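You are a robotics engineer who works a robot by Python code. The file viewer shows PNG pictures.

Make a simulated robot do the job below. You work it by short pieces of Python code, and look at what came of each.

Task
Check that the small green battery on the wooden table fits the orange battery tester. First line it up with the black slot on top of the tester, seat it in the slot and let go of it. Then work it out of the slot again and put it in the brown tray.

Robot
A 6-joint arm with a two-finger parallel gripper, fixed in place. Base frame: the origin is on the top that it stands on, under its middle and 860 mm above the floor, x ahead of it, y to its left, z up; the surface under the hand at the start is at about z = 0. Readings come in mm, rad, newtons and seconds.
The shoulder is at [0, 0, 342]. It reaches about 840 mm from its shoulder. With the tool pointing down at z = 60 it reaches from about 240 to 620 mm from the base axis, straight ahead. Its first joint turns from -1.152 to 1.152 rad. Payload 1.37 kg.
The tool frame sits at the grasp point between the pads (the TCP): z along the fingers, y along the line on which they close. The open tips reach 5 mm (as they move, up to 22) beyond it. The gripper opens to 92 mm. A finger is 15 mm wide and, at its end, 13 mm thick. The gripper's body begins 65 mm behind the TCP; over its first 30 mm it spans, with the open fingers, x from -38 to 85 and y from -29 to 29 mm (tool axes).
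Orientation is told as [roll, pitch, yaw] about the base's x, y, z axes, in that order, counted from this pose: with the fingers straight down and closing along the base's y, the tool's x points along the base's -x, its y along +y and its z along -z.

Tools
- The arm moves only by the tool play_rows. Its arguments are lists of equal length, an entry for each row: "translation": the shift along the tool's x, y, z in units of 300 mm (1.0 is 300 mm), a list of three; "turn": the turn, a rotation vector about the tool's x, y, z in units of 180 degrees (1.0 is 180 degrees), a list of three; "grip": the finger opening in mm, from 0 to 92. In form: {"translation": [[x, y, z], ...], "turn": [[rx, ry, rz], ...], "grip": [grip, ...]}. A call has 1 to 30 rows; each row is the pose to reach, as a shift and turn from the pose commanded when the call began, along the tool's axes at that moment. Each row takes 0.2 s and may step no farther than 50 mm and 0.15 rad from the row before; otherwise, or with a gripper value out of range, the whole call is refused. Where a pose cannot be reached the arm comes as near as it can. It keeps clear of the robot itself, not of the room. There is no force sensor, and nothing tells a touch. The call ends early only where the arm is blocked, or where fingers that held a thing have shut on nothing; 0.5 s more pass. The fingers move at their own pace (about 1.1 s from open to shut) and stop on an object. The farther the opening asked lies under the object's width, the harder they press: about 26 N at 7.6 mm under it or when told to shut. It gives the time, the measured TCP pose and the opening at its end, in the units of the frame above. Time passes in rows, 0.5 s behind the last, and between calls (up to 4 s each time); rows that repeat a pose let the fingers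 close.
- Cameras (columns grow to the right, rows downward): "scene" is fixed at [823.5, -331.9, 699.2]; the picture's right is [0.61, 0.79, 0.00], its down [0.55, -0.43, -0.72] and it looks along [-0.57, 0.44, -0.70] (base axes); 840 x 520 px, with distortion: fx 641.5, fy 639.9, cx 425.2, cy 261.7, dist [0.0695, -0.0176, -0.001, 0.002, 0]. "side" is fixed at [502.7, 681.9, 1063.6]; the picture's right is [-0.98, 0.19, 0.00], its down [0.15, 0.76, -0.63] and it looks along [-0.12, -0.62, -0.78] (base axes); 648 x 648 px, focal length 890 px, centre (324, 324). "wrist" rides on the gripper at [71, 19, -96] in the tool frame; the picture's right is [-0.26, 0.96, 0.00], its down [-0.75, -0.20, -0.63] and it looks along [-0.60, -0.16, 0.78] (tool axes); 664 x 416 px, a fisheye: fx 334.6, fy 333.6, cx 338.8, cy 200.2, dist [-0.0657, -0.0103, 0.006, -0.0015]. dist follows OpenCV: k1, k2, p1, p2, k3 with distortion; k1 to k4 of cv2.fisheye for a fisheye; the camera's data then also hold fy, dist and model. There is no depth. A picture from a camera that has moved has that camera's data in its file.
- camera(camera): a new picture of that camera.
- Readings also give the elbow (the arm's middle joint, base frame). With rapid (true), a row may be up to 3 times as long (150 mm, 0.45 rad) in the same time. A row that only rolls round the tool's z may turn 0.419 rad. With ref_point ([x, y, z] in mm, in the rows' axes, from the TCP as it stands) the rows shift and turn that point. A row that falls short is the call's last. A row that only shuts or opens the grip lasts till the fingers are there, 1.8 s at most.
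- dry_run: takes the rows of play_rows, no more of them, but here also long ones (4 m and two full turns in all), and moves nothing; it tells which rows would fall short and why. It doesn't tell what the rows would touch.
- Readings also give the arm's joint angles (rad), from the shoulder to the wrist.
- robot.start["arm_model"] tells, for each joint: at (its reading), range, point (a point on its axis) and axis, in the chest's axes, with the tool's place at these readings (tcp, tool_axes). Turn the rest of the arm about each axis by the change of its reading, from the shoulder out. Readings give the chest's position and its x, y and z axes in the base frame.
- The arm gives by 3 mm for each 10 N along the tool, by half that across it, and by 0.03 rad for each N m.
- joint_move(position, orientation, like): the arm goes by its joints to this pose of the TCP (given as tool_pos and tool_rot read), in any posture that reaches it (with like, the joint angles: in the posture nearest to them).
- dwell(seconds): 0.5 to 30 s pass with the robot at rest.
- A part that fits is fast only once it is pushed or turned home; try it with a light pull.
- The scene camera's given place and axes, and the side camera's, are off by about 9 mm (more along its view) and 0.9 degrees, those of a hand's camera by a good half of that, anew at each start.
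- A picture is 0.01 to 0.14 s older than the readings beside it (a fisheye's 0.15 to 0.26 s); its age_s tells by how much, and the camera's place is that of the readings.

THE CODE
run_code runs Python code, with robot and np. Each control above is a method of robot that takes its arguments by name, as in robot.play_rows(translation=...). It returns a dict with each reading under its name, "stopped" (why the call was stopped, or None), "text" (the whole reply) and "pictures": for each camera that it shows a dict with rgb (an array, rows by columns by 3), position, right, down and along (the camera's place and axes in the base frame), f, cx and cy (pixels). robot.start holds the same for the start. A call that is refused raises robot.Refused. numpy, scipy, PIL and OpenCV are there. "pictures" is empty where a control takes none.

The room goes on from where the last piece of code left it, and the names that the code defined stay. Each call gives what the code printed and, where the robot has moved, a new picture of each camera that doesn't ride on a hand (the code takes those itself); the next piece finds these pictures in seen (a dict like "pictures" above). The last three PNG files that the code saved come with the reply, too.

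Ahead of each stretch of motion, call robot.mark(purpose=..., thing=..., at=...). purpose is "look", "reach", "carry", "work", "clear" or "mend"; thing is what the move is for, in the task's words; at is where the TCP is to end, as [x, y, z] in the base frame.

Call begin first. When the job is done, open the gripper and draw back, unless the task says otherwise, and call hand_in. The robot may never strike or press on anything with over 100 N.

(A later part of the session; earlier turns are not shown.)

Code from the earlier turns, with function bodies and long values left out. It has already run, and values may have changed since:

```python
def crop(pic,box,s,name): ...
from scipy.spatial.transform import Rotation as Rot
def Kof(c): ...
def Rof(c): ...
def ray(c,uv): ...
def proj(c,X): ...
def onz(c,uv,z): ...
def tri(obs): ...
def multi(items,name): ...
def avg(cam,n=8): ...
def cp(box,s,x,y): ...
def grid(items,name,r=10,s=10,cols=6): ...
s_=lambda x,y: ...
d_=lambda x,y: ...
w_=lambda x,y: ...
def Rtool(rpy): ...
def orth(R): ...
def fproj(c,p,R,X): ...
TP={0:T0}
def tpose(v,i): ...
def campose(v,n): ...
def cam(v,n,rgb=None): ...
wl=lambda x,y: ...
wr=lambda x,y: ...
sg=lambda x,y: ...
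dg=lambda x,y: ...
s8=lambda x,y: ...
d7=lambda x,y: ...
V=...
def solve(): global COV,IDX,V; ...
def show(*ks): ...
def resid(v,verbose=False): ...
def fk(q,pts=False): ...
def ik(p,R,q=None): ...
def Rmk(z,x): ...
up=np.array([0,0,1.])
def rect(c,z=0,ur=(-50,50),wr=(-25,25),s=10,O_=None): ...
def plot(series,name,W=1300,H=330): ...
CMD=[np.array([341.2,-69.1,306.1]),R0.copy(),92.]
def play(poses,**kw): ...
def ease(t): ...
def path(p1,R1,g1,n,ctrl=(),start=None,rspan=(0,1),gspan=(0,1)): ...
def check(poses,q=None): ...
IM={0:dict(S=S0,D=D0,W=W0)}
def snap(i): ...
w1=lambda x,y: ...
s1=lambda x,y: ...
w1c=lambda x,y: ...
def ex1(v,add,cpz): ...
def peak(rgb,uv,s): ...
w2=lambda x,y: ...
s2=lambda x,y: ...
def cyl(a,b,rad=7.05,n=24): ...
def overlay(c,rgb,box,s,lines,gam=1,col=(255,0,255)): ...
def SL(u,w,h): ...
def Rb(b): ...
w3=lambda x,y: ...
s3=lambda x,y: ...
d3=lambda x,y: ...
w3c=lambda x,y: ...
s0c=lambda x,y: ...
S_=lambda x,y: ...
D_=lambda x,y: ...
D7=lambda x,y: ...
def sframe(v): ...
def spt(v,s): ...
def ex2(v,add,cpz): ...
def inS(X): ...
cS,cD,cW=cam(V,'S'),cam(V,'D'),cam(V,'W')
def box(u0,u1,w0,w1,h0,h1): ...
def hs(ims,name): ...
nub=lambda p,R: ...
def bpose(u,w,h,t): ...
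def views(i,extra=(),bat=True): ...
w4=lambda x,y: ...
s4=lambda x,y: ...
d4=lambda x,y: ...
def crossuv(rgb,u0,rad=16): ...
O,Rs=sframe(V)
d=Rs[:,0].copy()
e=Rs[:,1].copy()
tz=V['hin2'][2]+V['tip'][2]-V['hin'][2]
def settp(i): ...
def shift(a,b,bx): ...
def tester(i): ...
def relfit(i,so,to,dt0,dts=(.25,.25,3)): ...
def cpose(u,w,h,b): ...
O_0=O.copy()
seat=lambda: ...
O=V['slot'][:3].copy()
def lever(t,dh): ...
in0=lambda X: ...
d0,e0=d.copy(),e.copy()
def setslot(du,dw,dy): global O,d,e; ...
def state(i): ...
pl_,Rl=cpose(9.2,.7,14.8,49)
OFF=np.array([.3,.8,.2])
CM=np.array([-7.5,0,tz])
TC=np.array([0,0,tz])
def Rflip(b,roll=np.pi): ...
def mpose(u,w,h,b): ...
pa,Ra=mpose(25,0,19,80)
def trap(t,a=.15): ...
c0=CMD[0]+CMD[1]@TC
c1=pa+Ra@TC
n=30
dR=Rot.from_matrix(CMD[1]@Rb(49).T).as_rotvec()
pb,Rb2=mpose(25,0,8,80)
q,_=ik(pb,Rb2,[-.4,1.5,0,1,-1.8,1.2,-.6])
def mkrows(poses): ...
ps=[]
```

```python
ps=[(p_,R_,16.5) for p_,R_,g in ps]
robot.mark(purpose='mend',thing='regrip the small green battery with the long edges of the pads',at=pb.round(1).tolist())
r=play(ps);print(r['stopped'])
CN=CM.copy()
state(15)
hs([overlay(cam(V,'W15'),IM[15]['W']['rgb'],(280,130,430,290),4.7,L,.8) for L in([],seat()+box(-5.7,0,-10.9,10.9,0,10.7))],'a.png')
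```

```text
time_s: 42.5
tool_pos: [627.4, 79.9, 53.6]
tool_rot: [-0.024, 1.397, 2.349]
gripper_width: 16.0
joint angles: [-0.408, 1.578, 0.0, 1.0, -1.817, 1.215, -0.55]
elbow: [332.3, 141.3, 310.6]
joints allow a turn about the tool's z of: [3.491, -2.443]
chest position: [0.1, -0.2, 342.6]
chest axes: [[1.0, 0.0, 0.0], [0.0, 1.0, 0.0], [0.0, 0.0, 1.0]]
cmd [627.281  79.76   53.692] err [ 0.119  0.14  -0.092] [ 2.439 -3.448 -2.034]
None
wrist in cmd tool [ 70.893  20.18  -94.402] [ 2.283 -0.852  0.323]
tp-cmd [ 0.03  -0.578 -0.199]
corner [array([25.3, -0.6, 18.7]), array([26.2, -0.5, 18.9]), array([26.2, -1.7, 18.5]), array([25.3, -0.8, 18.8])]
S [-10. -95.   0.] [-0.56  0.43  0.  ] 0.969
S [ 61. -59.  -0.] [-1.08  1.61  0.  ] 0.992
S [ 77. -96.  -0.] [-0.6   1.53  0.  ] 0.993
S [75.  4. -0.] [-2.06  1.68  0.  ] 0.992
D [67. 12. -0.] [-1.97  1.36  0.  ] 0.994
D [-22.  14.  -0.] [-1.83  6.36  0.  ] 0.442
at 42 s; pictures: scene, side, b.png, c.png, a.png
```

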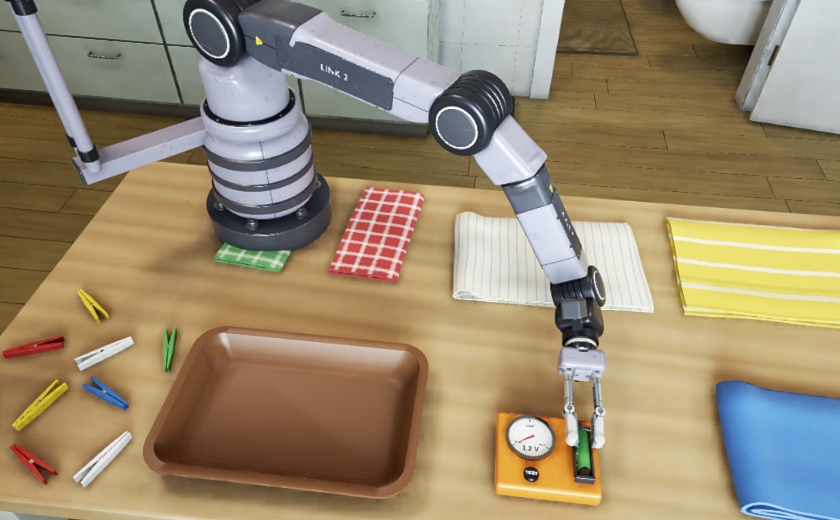

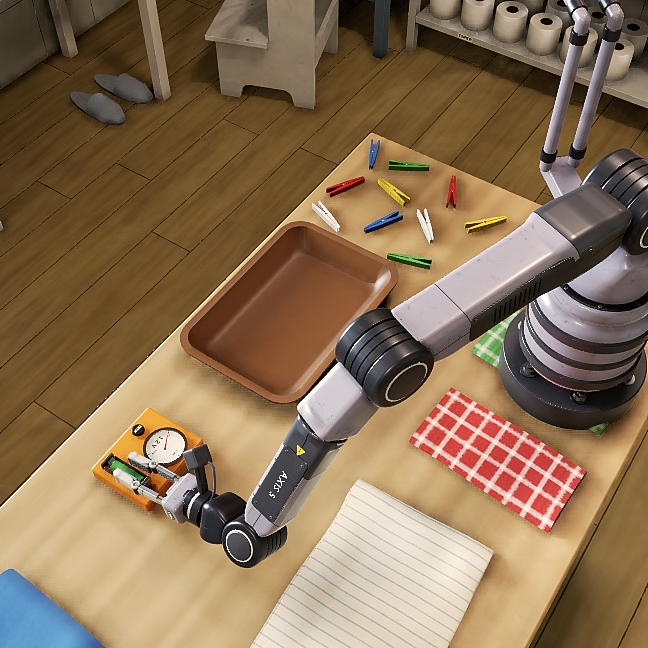

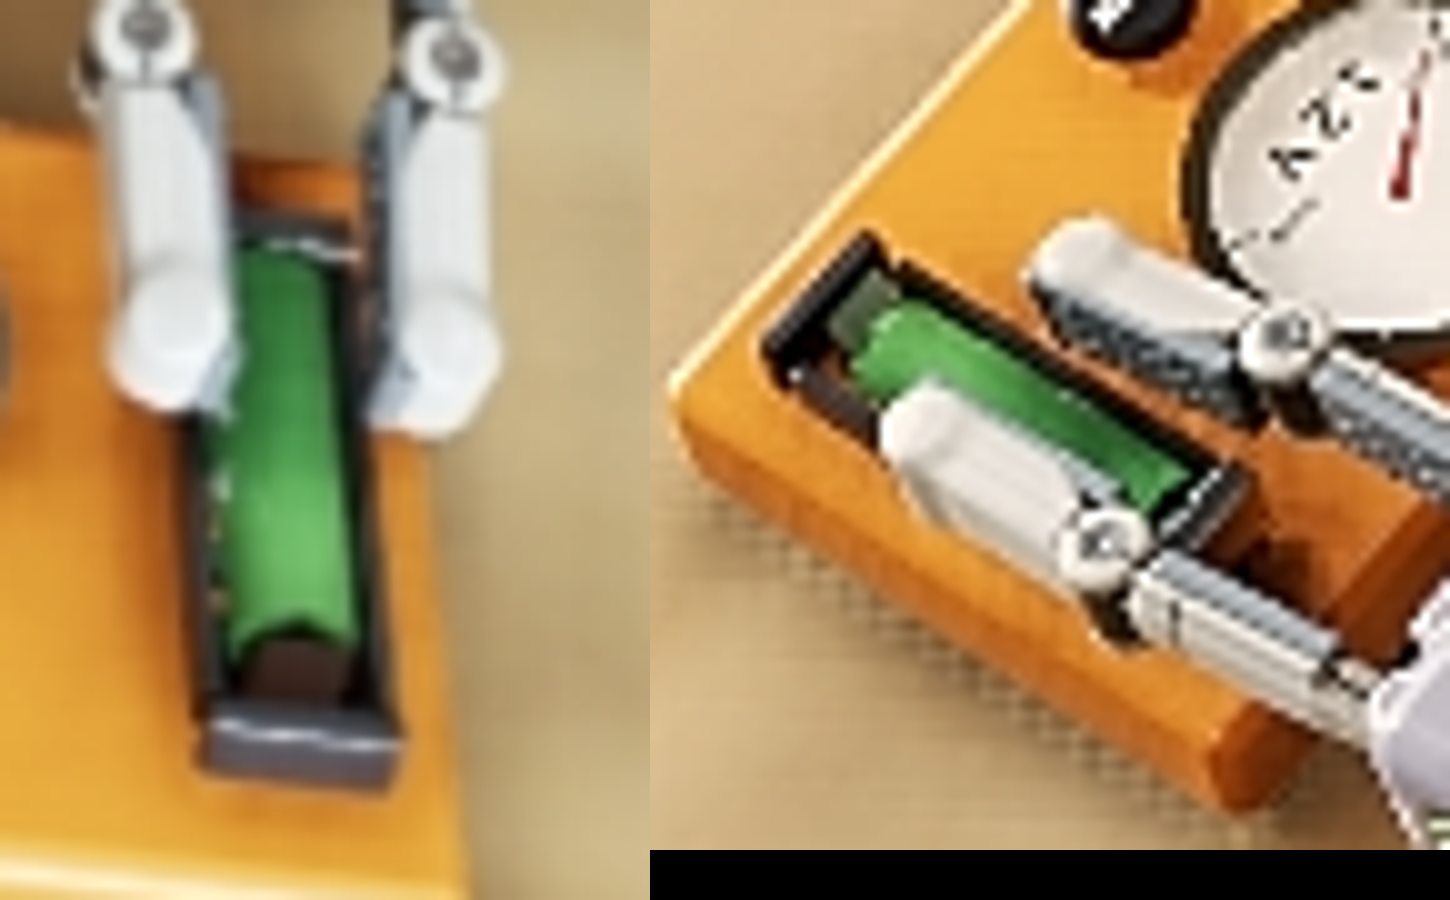

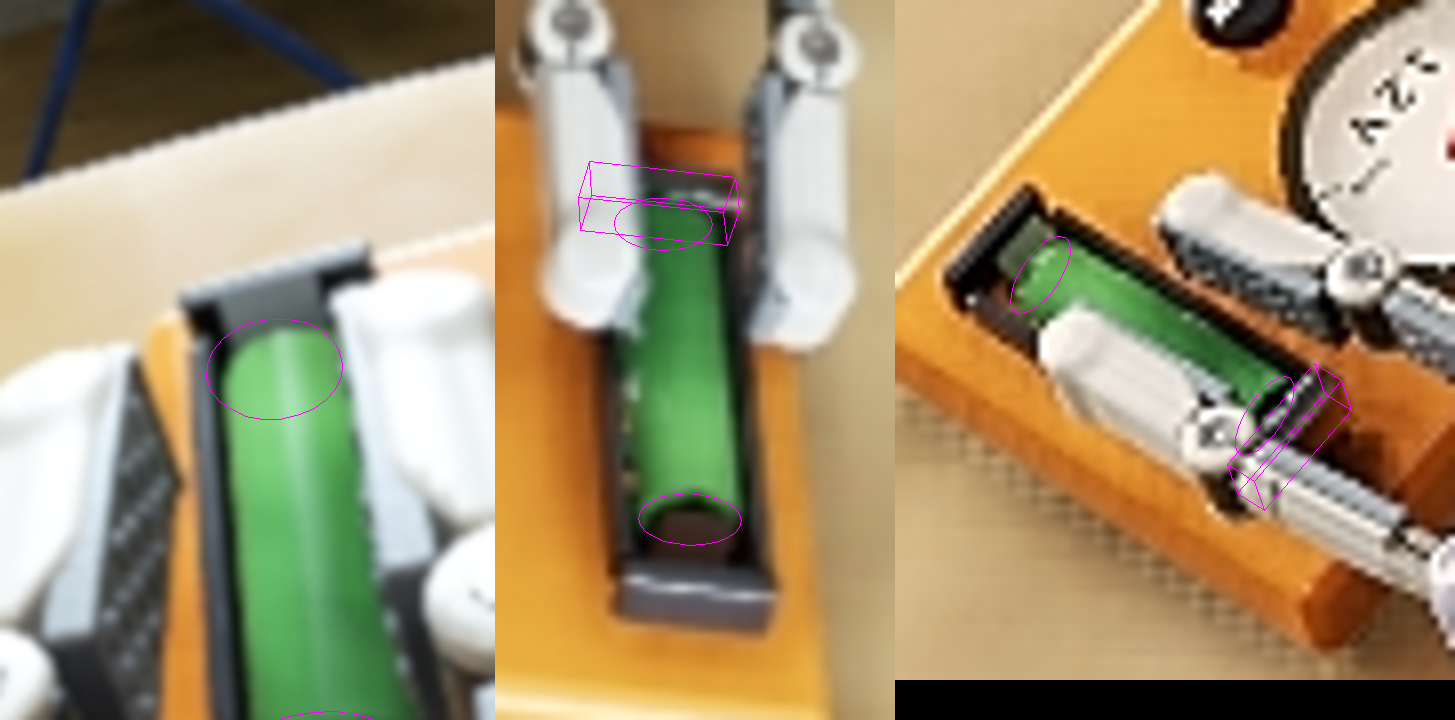

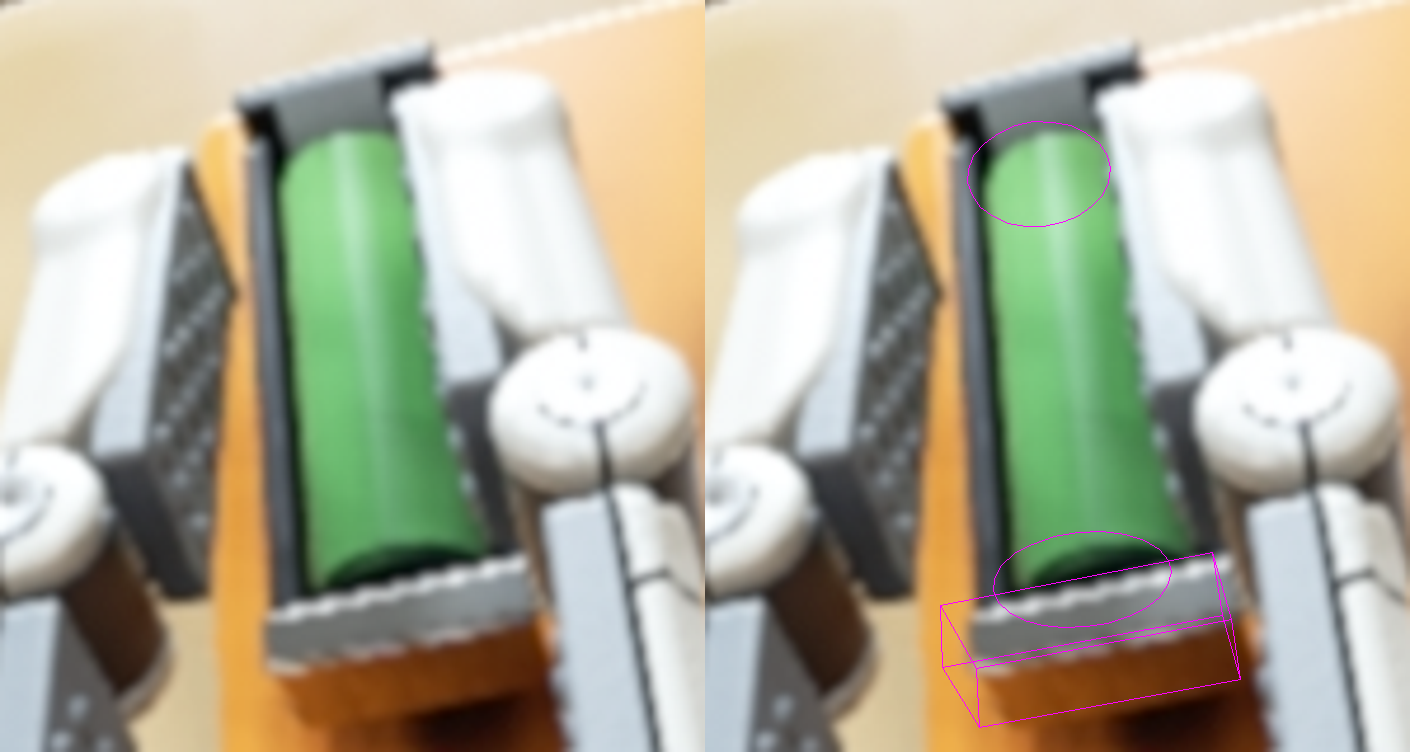

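```python
V['hin15']=V['hin2']+[0,1.3,0]
wa=lambda x,y:cp((280,130),4.7,x,y)
so=[('W15','0,ow,phh',wa(267,612),1),('W15','pu,ow,phh',wa(268,675),1),('W15','0,-ow,phh',wa(523,555),1)]
to=[('S','hin15',(1,1),s4(143,22),.4),('S','hin15',(1,-1),s4(454,58),.4),('D','hin15',(1,1),d4(1290,338),.5),('D','hin15',(1,-1),d4(1102,540),.5)]
v=relfit(15,so,to,np.zeros(3),(.3,.4,3));V.pop('hin15')
o,Rr=sframe(v);p,R=tpose(v,15);cur=Rr.T@(p+R@CM-o);print('corner',cur)
pb=CMD[0]+d*(25-cur[0])+e*(-.2-cur[1])+up*(6.0-cur[2])
assert abs(cur[1])<1.5
r=play(path(pb,CMD[1],16.5,6)+[(pb,CMD[1],0)])
state(16)
crop(IM[16]['W'],(270,120,440,290),6,'a.png')
```

```text
[ 0.8   0.46 -0.15  0.19 -0.83 -0.59 -0.28 -0.79  0.65] [ 1.3  0.8 -0.3  0.1 -0.4 -0.3 -0.9 -2.   0.2 -2.  -0.6 -1.6 -0.9  1.5  0.1  1.   0.   0.5 -1.3 -1.6 -1.9 -0.7 -0.4]
nub [24.1    0.265 49.237]
bP [24.292  0.273 47.246]
bM [28.897  0.45  -0.607]
corner [28.898  0.438 33.228]
corner [26.299  0.501 18.455]
time_s: 44.4
tool_pos: [628.1, 79.8, 45.0]
tool_rot: [-0.014, 1.403, 2.357]
gripper_width: 12.6
joint angles: [-0.41, 1.613, 0.0, 0.956, -1.812, 1.222, -0.56]
elbow: [328.6, 144.6, 296.9]
joints allow a turn about the tool's z of: [3.491, -2.443]
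chest position: [0.1, -0.2, 342.6]
chest axes: [[1.0, 0.0, 0.0001], [0.0, 1.0, 0.0], [-0.0001, 0.0, 1.0]]
cmd [625.859  80.157  41.237] err [ 2.241 -0.357  3.763] [-3.015 -6.479 -3.876]
wrist in cmd tool [ 73.144  19.044 -94.047] [-5.382 -5.282 -4.454]
tp-cmd [ 1.841 -1.077  3.082]
corner [array([26. , -0.3, 10.2]), array([25.7, -0.4,  9.5]), array([26.4, -1.8,  8.9]), array([24.1, -1.6,  6.5])]
S [-10. -95.   0.] [-0.61  0.76  0.  ] 0.967
S [ 61. -59.  -0.] [-1.07  1.91  0.  ] 0.994
S [ 77. -96.  -0.] [-0.58  1.76  0.  ] 0.995
S [75.  4. -0.] [-1.98  1.92  0.  ] 0.992
D [67. 12. -0.] [-1.99  1.83  0.  ] 0.994
D [-22.  14.  -0.] [-3.68 -3.92  0.  ] 0.319
at 44 s; pictures: scene, side, b.png, c.png, a.png
```

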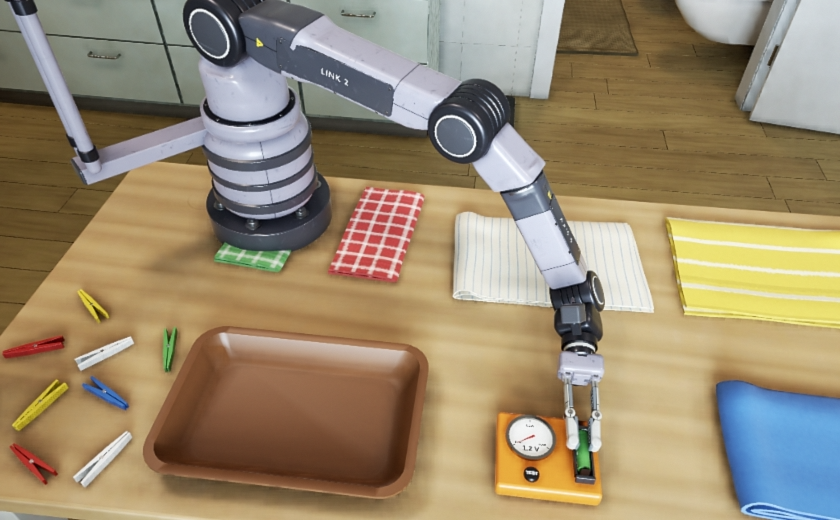

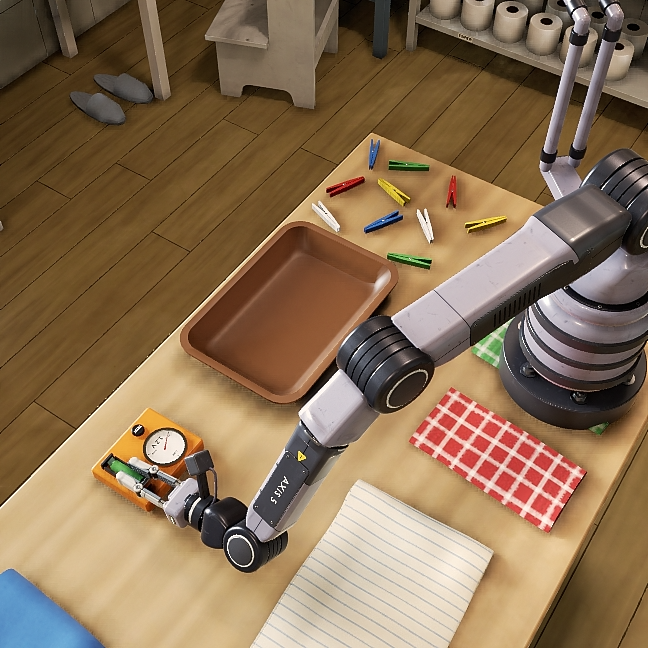

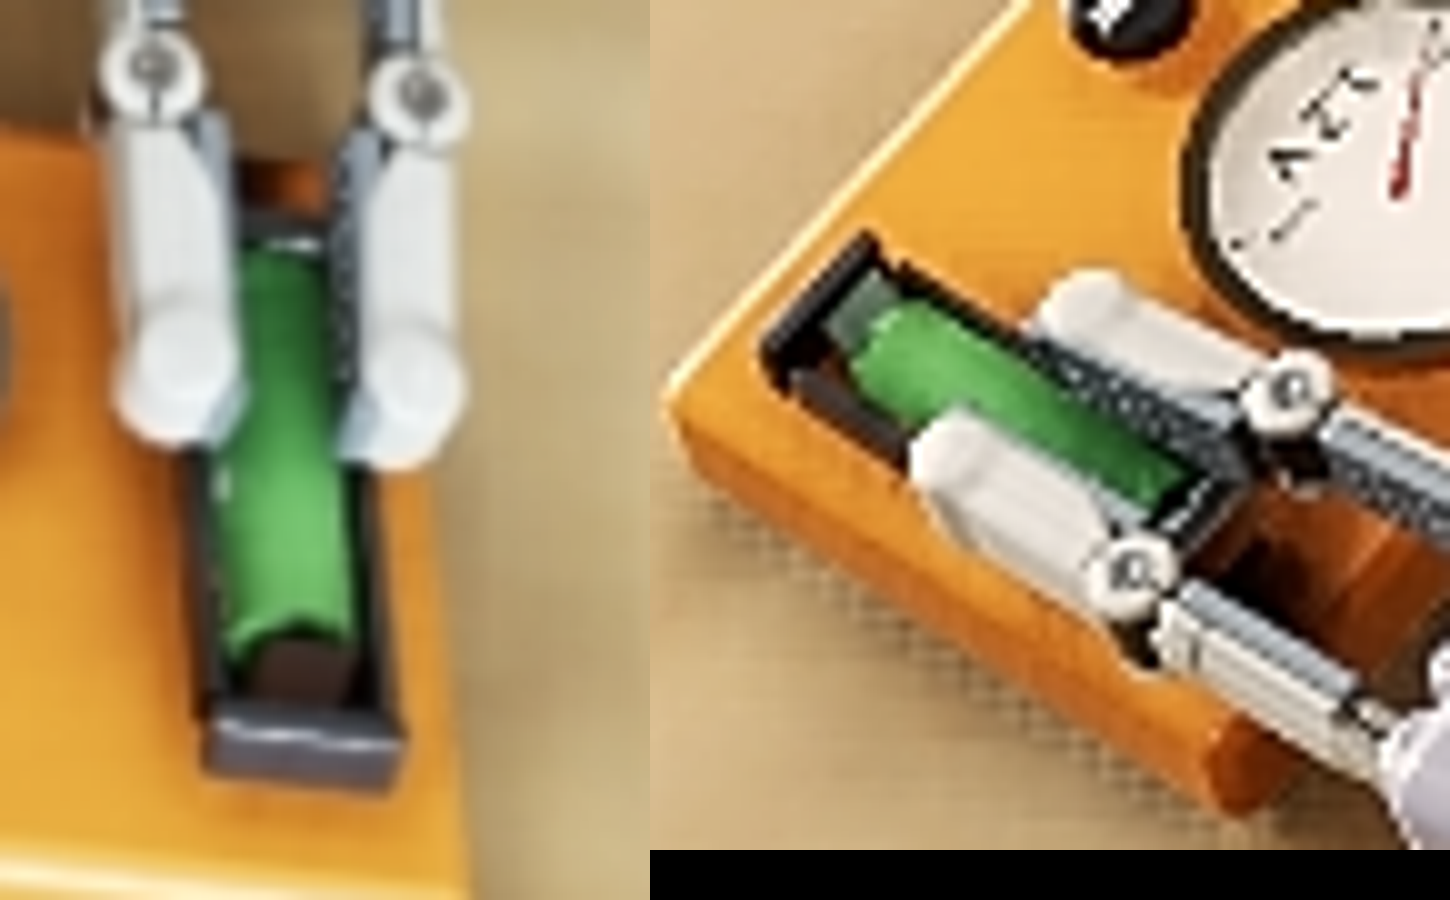

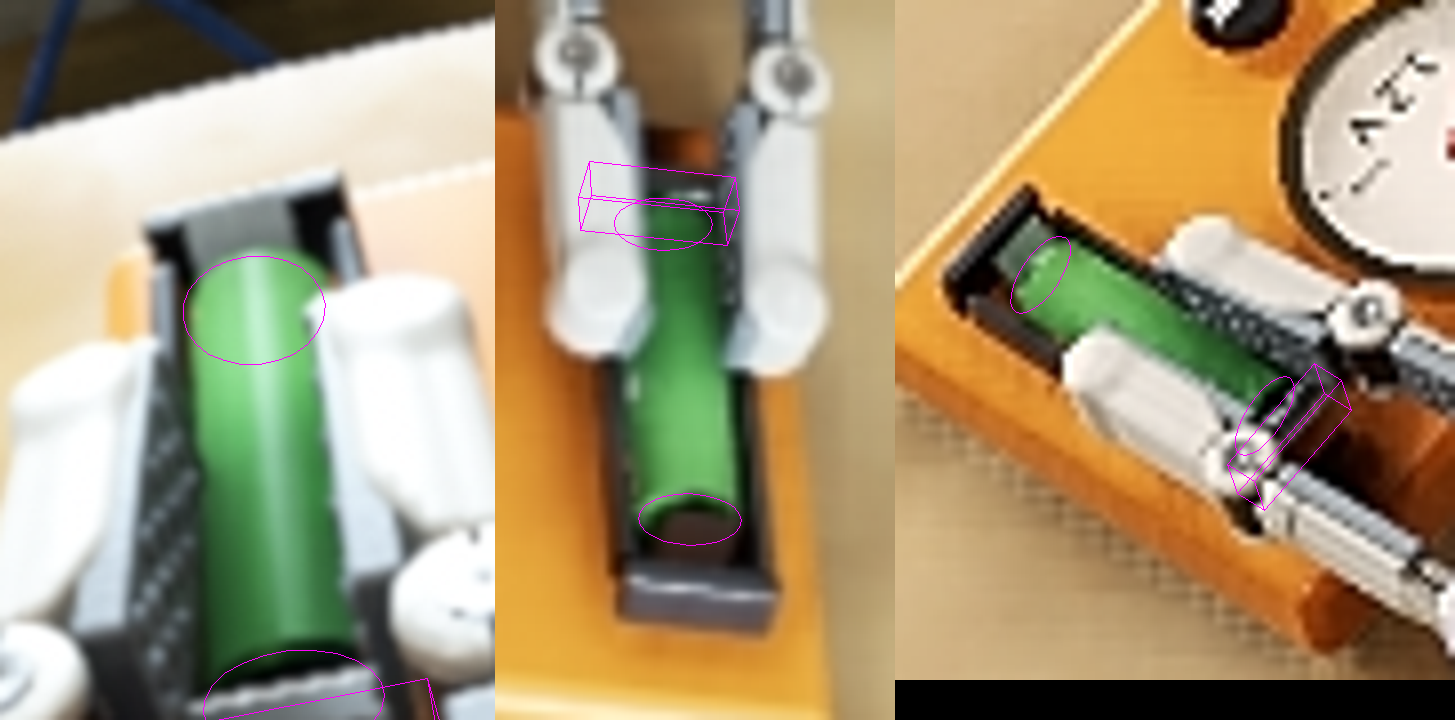

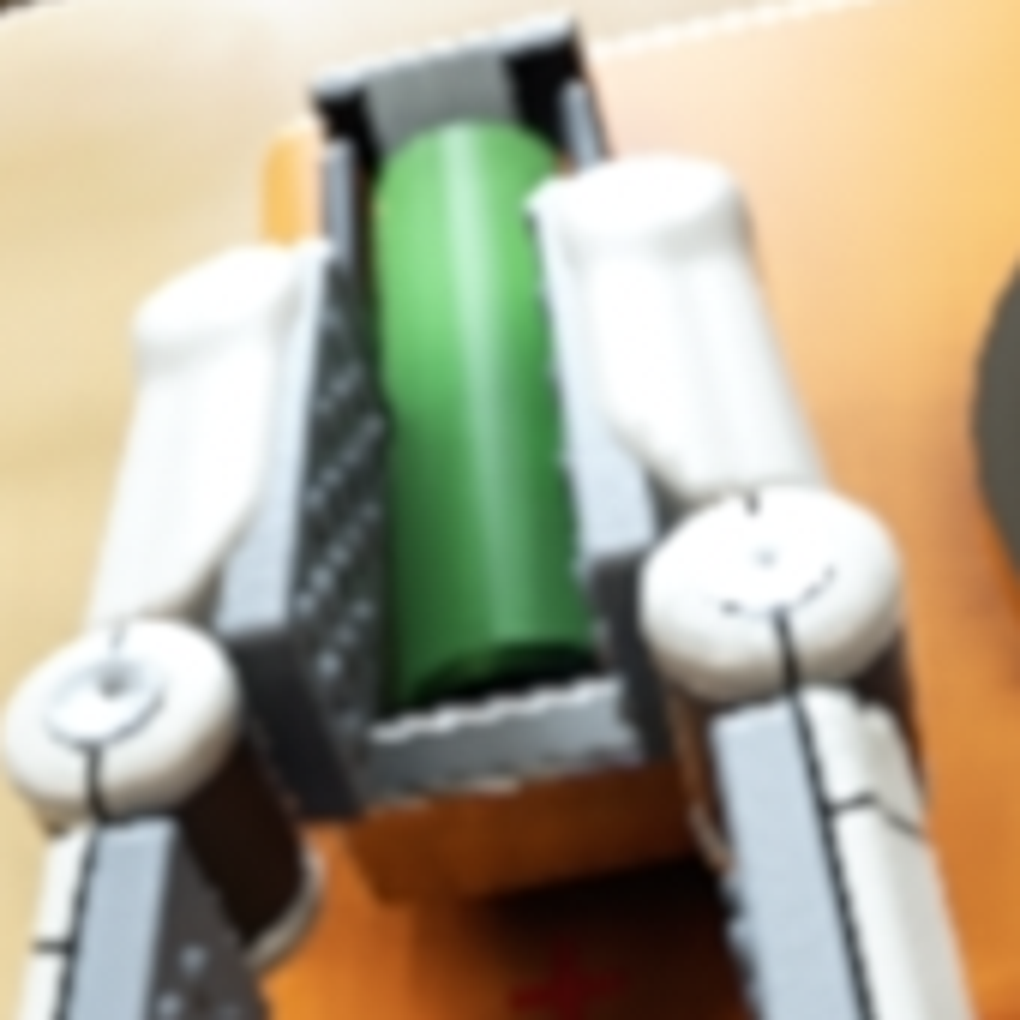

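```python
def hmid(a,b,c_,d_2):
    X1,e1=tri([(cS,s4(*a)),(cD,d4(*c_))]);X2,e2=tri([(cS,s4(*b)),(cD,d4(*d_2))]);return inS((X1+X2)/2),np.linalg.norm(X1-X2),e1,e2
print(hmid((143,22),(454,58),(1290,338),(1102,540)))
print(hmid((153,66),(420,95),(1289,390),(1130,567)))
o,Rr=sframe(V)
for k in(15,16):print(Rr.T@TP[k][1]@(CM-V['hin2']*[1,0,1]))
wb=lambda x,y:cp((270,120),6,x,y)
V['hin16']=V['hin2']+[0,-.4,0]
so=[('W16','cu,0,0',wb(568,995),1),('W16','pu,ow,0',wb(378,908),1.5),('W16','m1,ow,mh',wb(308,82),1.5),('W16','m1,-ow,mh',wb(568,5),1.5)]
to=[('S','hin16',(1,1),s4(153,66),.4),('S','hin16',(1,-1),s4(420,95),.4),('D','hin16',(1,1),d4(1289,390),.5),('D','hin16',(1,-1),d4(1130,567),.5)]
v=relfit(16,so,to,np.array([0,.3,0]),(.3,.4,3));V.pop('hin16')
o,Rr=sframe(v);p,R=tpose(v,16);print('corner',Rr.T@(p+R@CM-o))
c16=cam(v,'W16')
for nm,uv in[('wallL',wb(340,142)),('wallR',wb(573,82))]:
    for h in(7,8,9,10):print(nm,Rr.T@(onz(c16,uv,O[2]+h)-o))
c9=cam(V,'W9');o9=O_0-.75*d0-1.8*e0
for h in(7,8,9,10):print('W9 wall',Rs.T@(onz(c9,cp((300,135),12,470,522),O[2]+h)-o9))
```

```text
(array([-10.151,  -0.801,  39.827]), np.float64(35.690412243143186), [array([0.1, 0. ]), array([ 0., -0.])], [array([-0.1, -0.1]), array([-0.1,  0.1])])
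(array([-10.706,  -0.498,  30.47 ]), np.float64(30.957223467601093), [array([0., 0.]), array([ 0., -0.])], [array([-0.1, -0.1]), array([-0.1,  0.1])])
[ 35.588   0.043 -22.981]
[ 35.753  -0.124 -22.723]
[-0.13  1.1  -1.27  0.74  0.54 -0.23  0.08  0.12  0.34] [-0.2  1.8 -2.1  0.4  0.3 -0.1  0.3 -0.4  0.1 -0.5 -0.6 -0.1 -0.3  0.2  1.2  0.7  2.5 -1.4  0.1  1.   0.   0.3 -1.5 -0.9  0.8]
nub [22.864 -0.632 39.042]
bP [23.067 -0.63  37.053]
bM [ 27.953  -0.595 -10.773]
corner [27.755 -0.515 23.061]
corner [25.243 -0.485  8.273]
wallL [58.907  9.283  7.   ]
wallL [57.579  9.015  8.   ]
wallL [56.251  8.747  9.   ]
wallL [54.923  8.479 10.   ]
wallR [59.364 -9.716  7.   ]
wallR [58.031 -9.783  8.   ]
wallR [56.698 -9.85   9.   ]
wallR [55.365 -9.917 10.   ]
W9 wall [57.847 -9.584  7.   ]
W9 wall [56.891 -9.374  8.   ]
W9 wall [55.936 -9.163  9.   ]
W9 wall [54.981 -8.953 10.   ]
at 44 s; pictures: none, as the robot has not moved
```

```python
pl_=CMD[0]+up*5.0+d*.8+e*.3
robot.mark(purpose='work',thing='work the small green battery out of the black slot',at=pl_.round(1).tolist())
r=play(path(pl_,CMD[1],0,5));print(r['stopped'])
state(17)
multi([(IM[k]['W'],(290,115,410,295),5.5) for k in(16,17)],'a.png')
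```

```text
time_s: 46.2
tool_pos: [626.7, 80.7, 46.0]
tool_rot: [0.009, 1.391, 2.379]
gripper_width: 12.6
joint angles: [-0.41, 1.6, 0.0, 0.974, -1.808, 1.213, -0.56]
elbow: [328.0, 140.9, 301.0]
joints allow a turn about the tool's z of: [3.491, -2.443]
chest position: [0.1, -0.2, 342.6]
chest axes: [[1.0, 0.0, 0.0], [0.0, 1.0, 0.0], [0.0, 0.0, 1.0]]
cmd [626.644  79.818  46.237] err [ 0.056  0.882 -0.237] [ 2.5    4.896 -4.53 ]
None
wrist in cmd tool [ 71.135  19.051 -95.074] [-0.783  5.107 -3.569]
tp-cmd [-0.211  0.236 -0.318]
corner [array([24.2, -0.6, 11. ]), array([25. , -0.8, 10.8]), array([24.7, -1.9, 10.9]), array([24.8, -1.3, 11.3])]
S [-10. -95.   0.] [-0.83  0.1  -0.  ] 0.971
S [ 61. -59.  -0.] [-1.43  1.03  0.  ] 0.995
S [ 77. -96.  -0.] [-0.86  1.25  0.  ] 0.996
S [75.  4. -0.] [-2.29  1.13  0.  ] 0.992
D [67. 12. -0.] [-1.86  0.8   0.  ] 0.997
D [-22.  14.  -0.] [-2.94  4.85  0.  ] 0.327
at 46 s; pictures: scene, side, b.png, c.png, a.png
```

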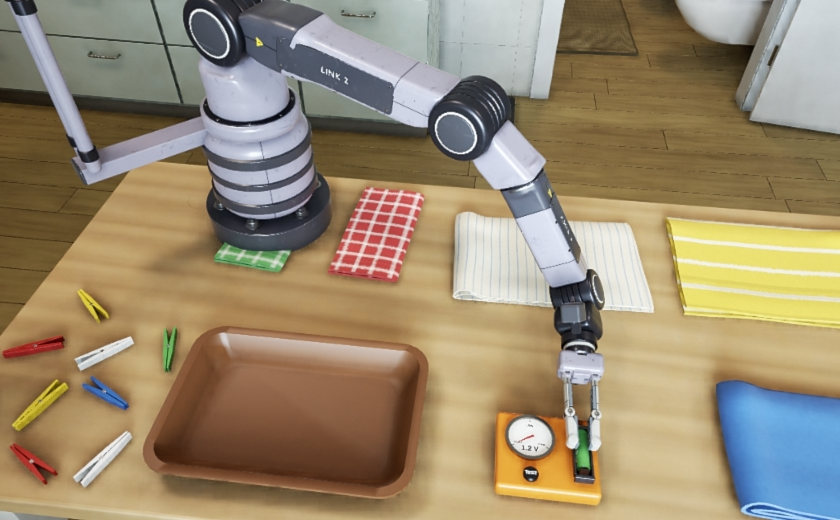

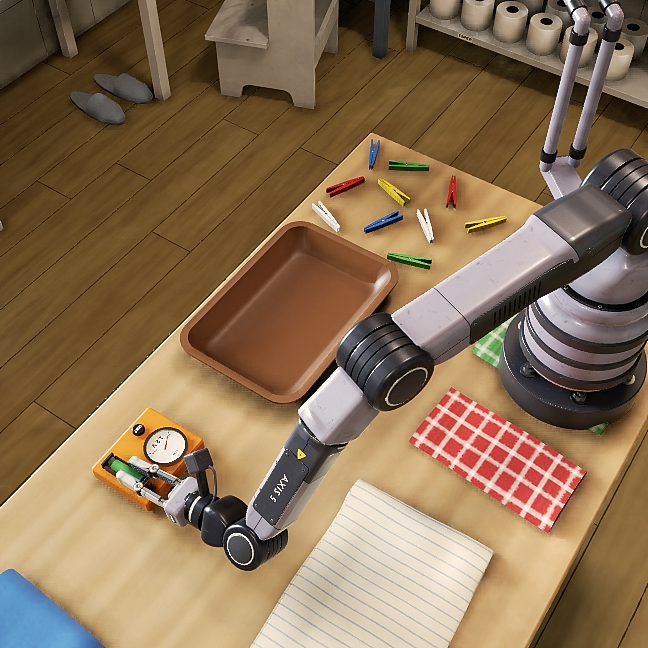

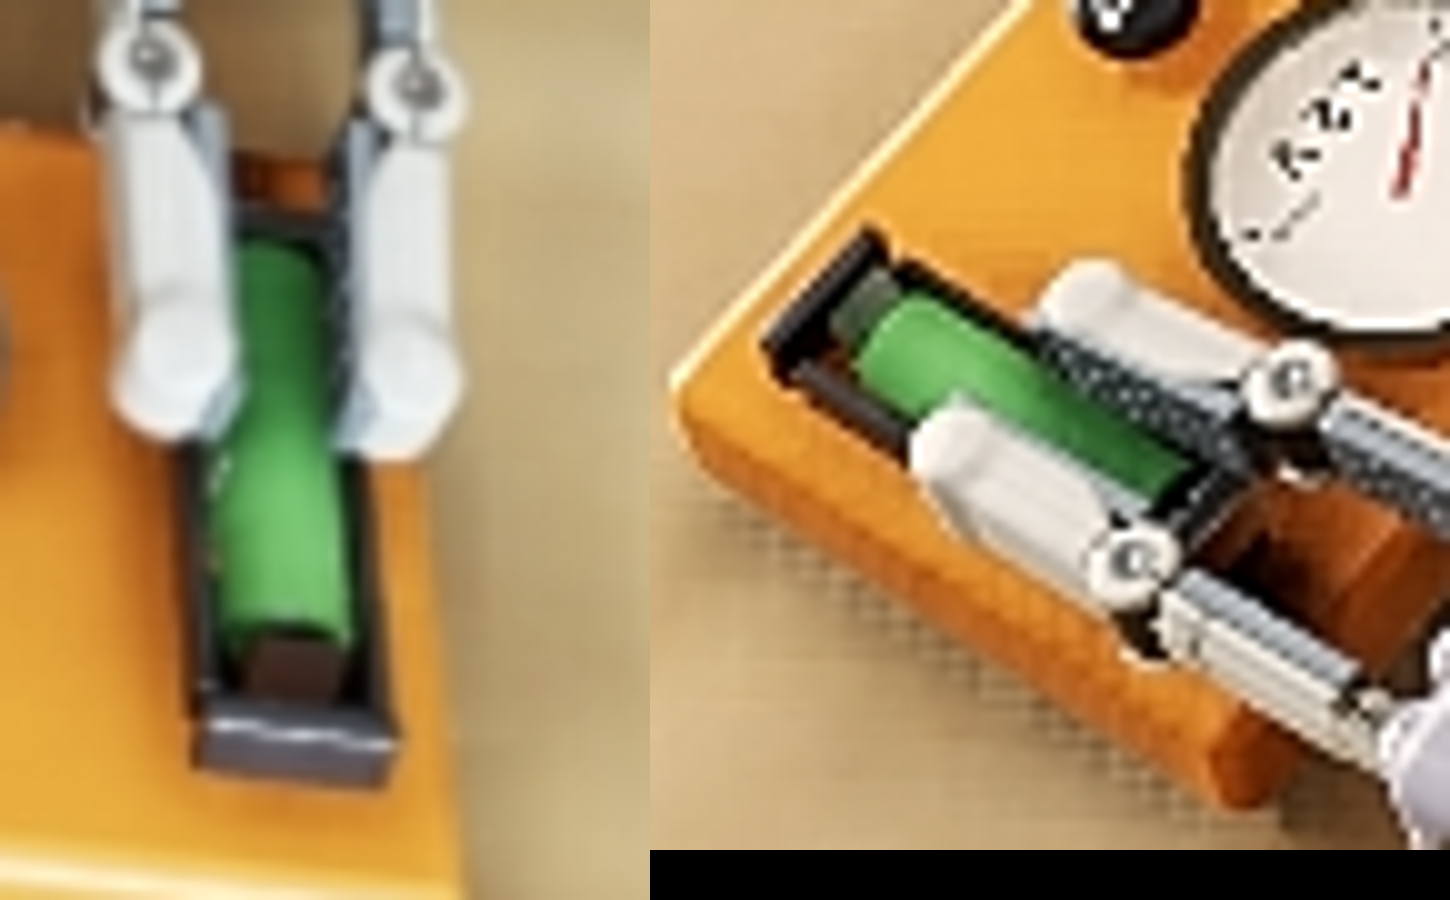

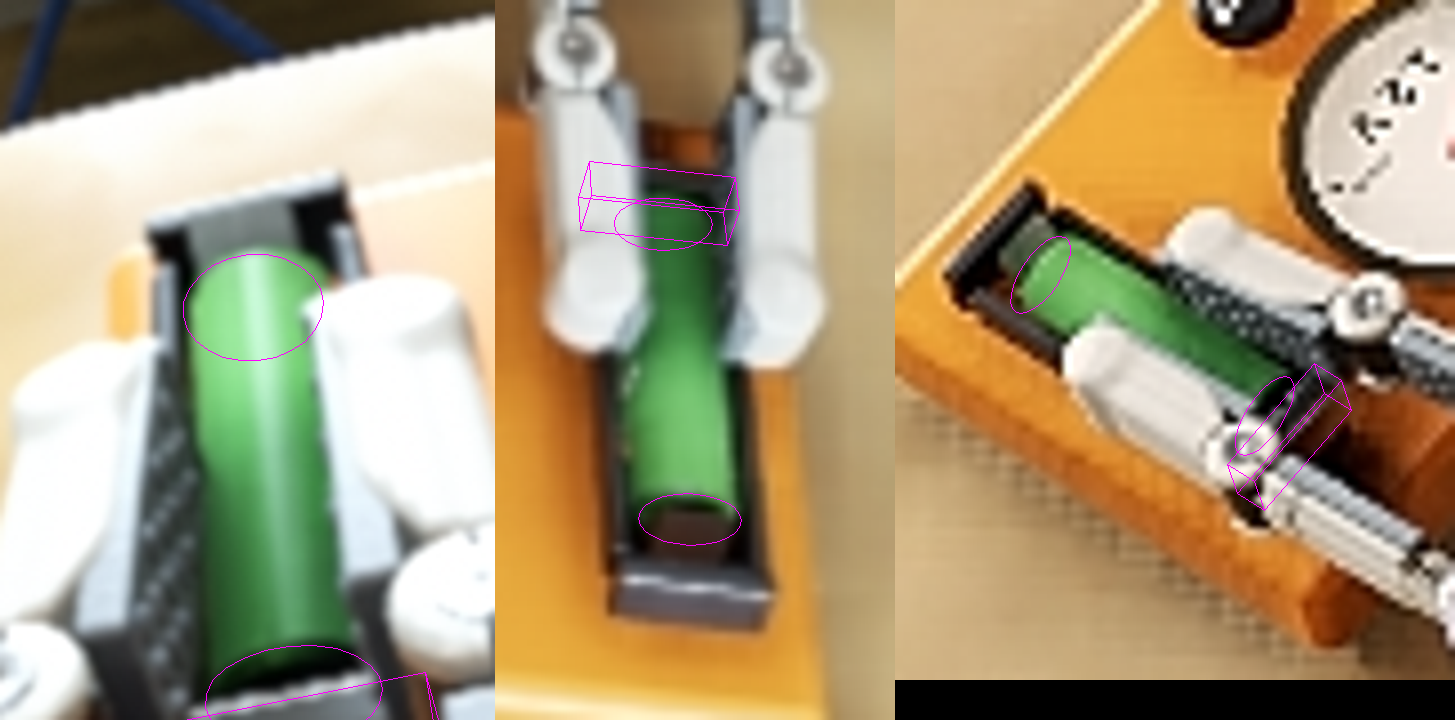

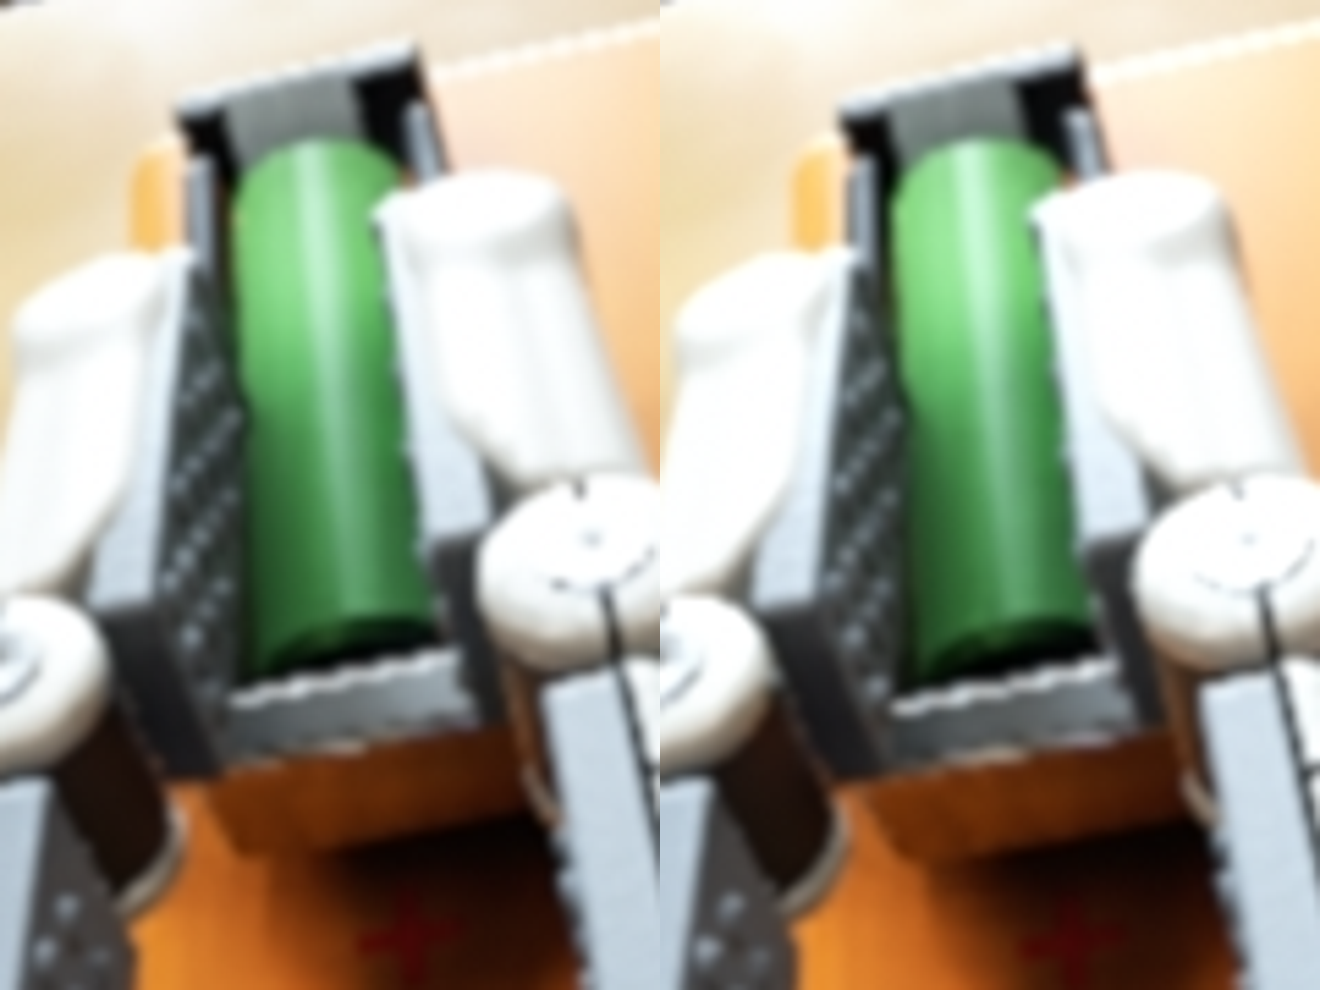

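```python
pl_=CMD[0]+up*3.0
r=play(path(pl_,CMD[1],0,4));print(r['stopped'])
state(18)
multi([(IM[k]['W'],(290,115,410,295),5.5) for k in(16,18)],'a.png')
```

```text
time_s: 47.5
tool_pos: [626.4, 79.1, 49.1]
tool_rot: [0.007, 1.394, 2.379]
gripper_width: 12.6
joint angles: [-0.41, 1.59, 0.0, 0.986, -1.81, 1.213, -0.559]
elbow: [330.3, 139.4, 303.6]
joints allow a turn about the tool's z of: [3.491, -2.443]
chest position: [0.1, -0.2, 342.6]
chest axes: [[1.0, 0.0, 0.0], [0.0, 1.0, 0.0], [0.0, 0.0, 1.0]]
cmd [626.644  79.818  49.237] err [-0.244 -0.718 -0.137] [ 0.684  2.48  -2.564]
None
wrist in cmd tool [ 71.453  19.63  -94.423] [ 0.666  2.2   -2.411]
tp-cmd [-0.162 -0.967 -0.069]
corner [array([25.1, -1.9, 14.2]), array([25. , -0.6, 14.1]), array([25.6, -2.2, 14.3]), array([24.8, -1.2, 14.3])]
S [-10. -95.   0.] [-0.68  0.29 -0.  ] 0.972
S [ 61. -59.  -0.] [-1.23  1.18  0.  ] 0.995
S [ 77. -96.  -0.] [-0.77  1.4   0.  ] 0.997
S [75.  4. -0.] [-2.01  1.36  0.  ] 0.992
D [67. 12. -0.] [-1.98  1.13  0.  ] 0.995
D [-22.  14.  -0.] [-2.39  5.32  0.  ] 0.39
at 48 s; pictures: scene, side, b.png, c.png, a.png
```

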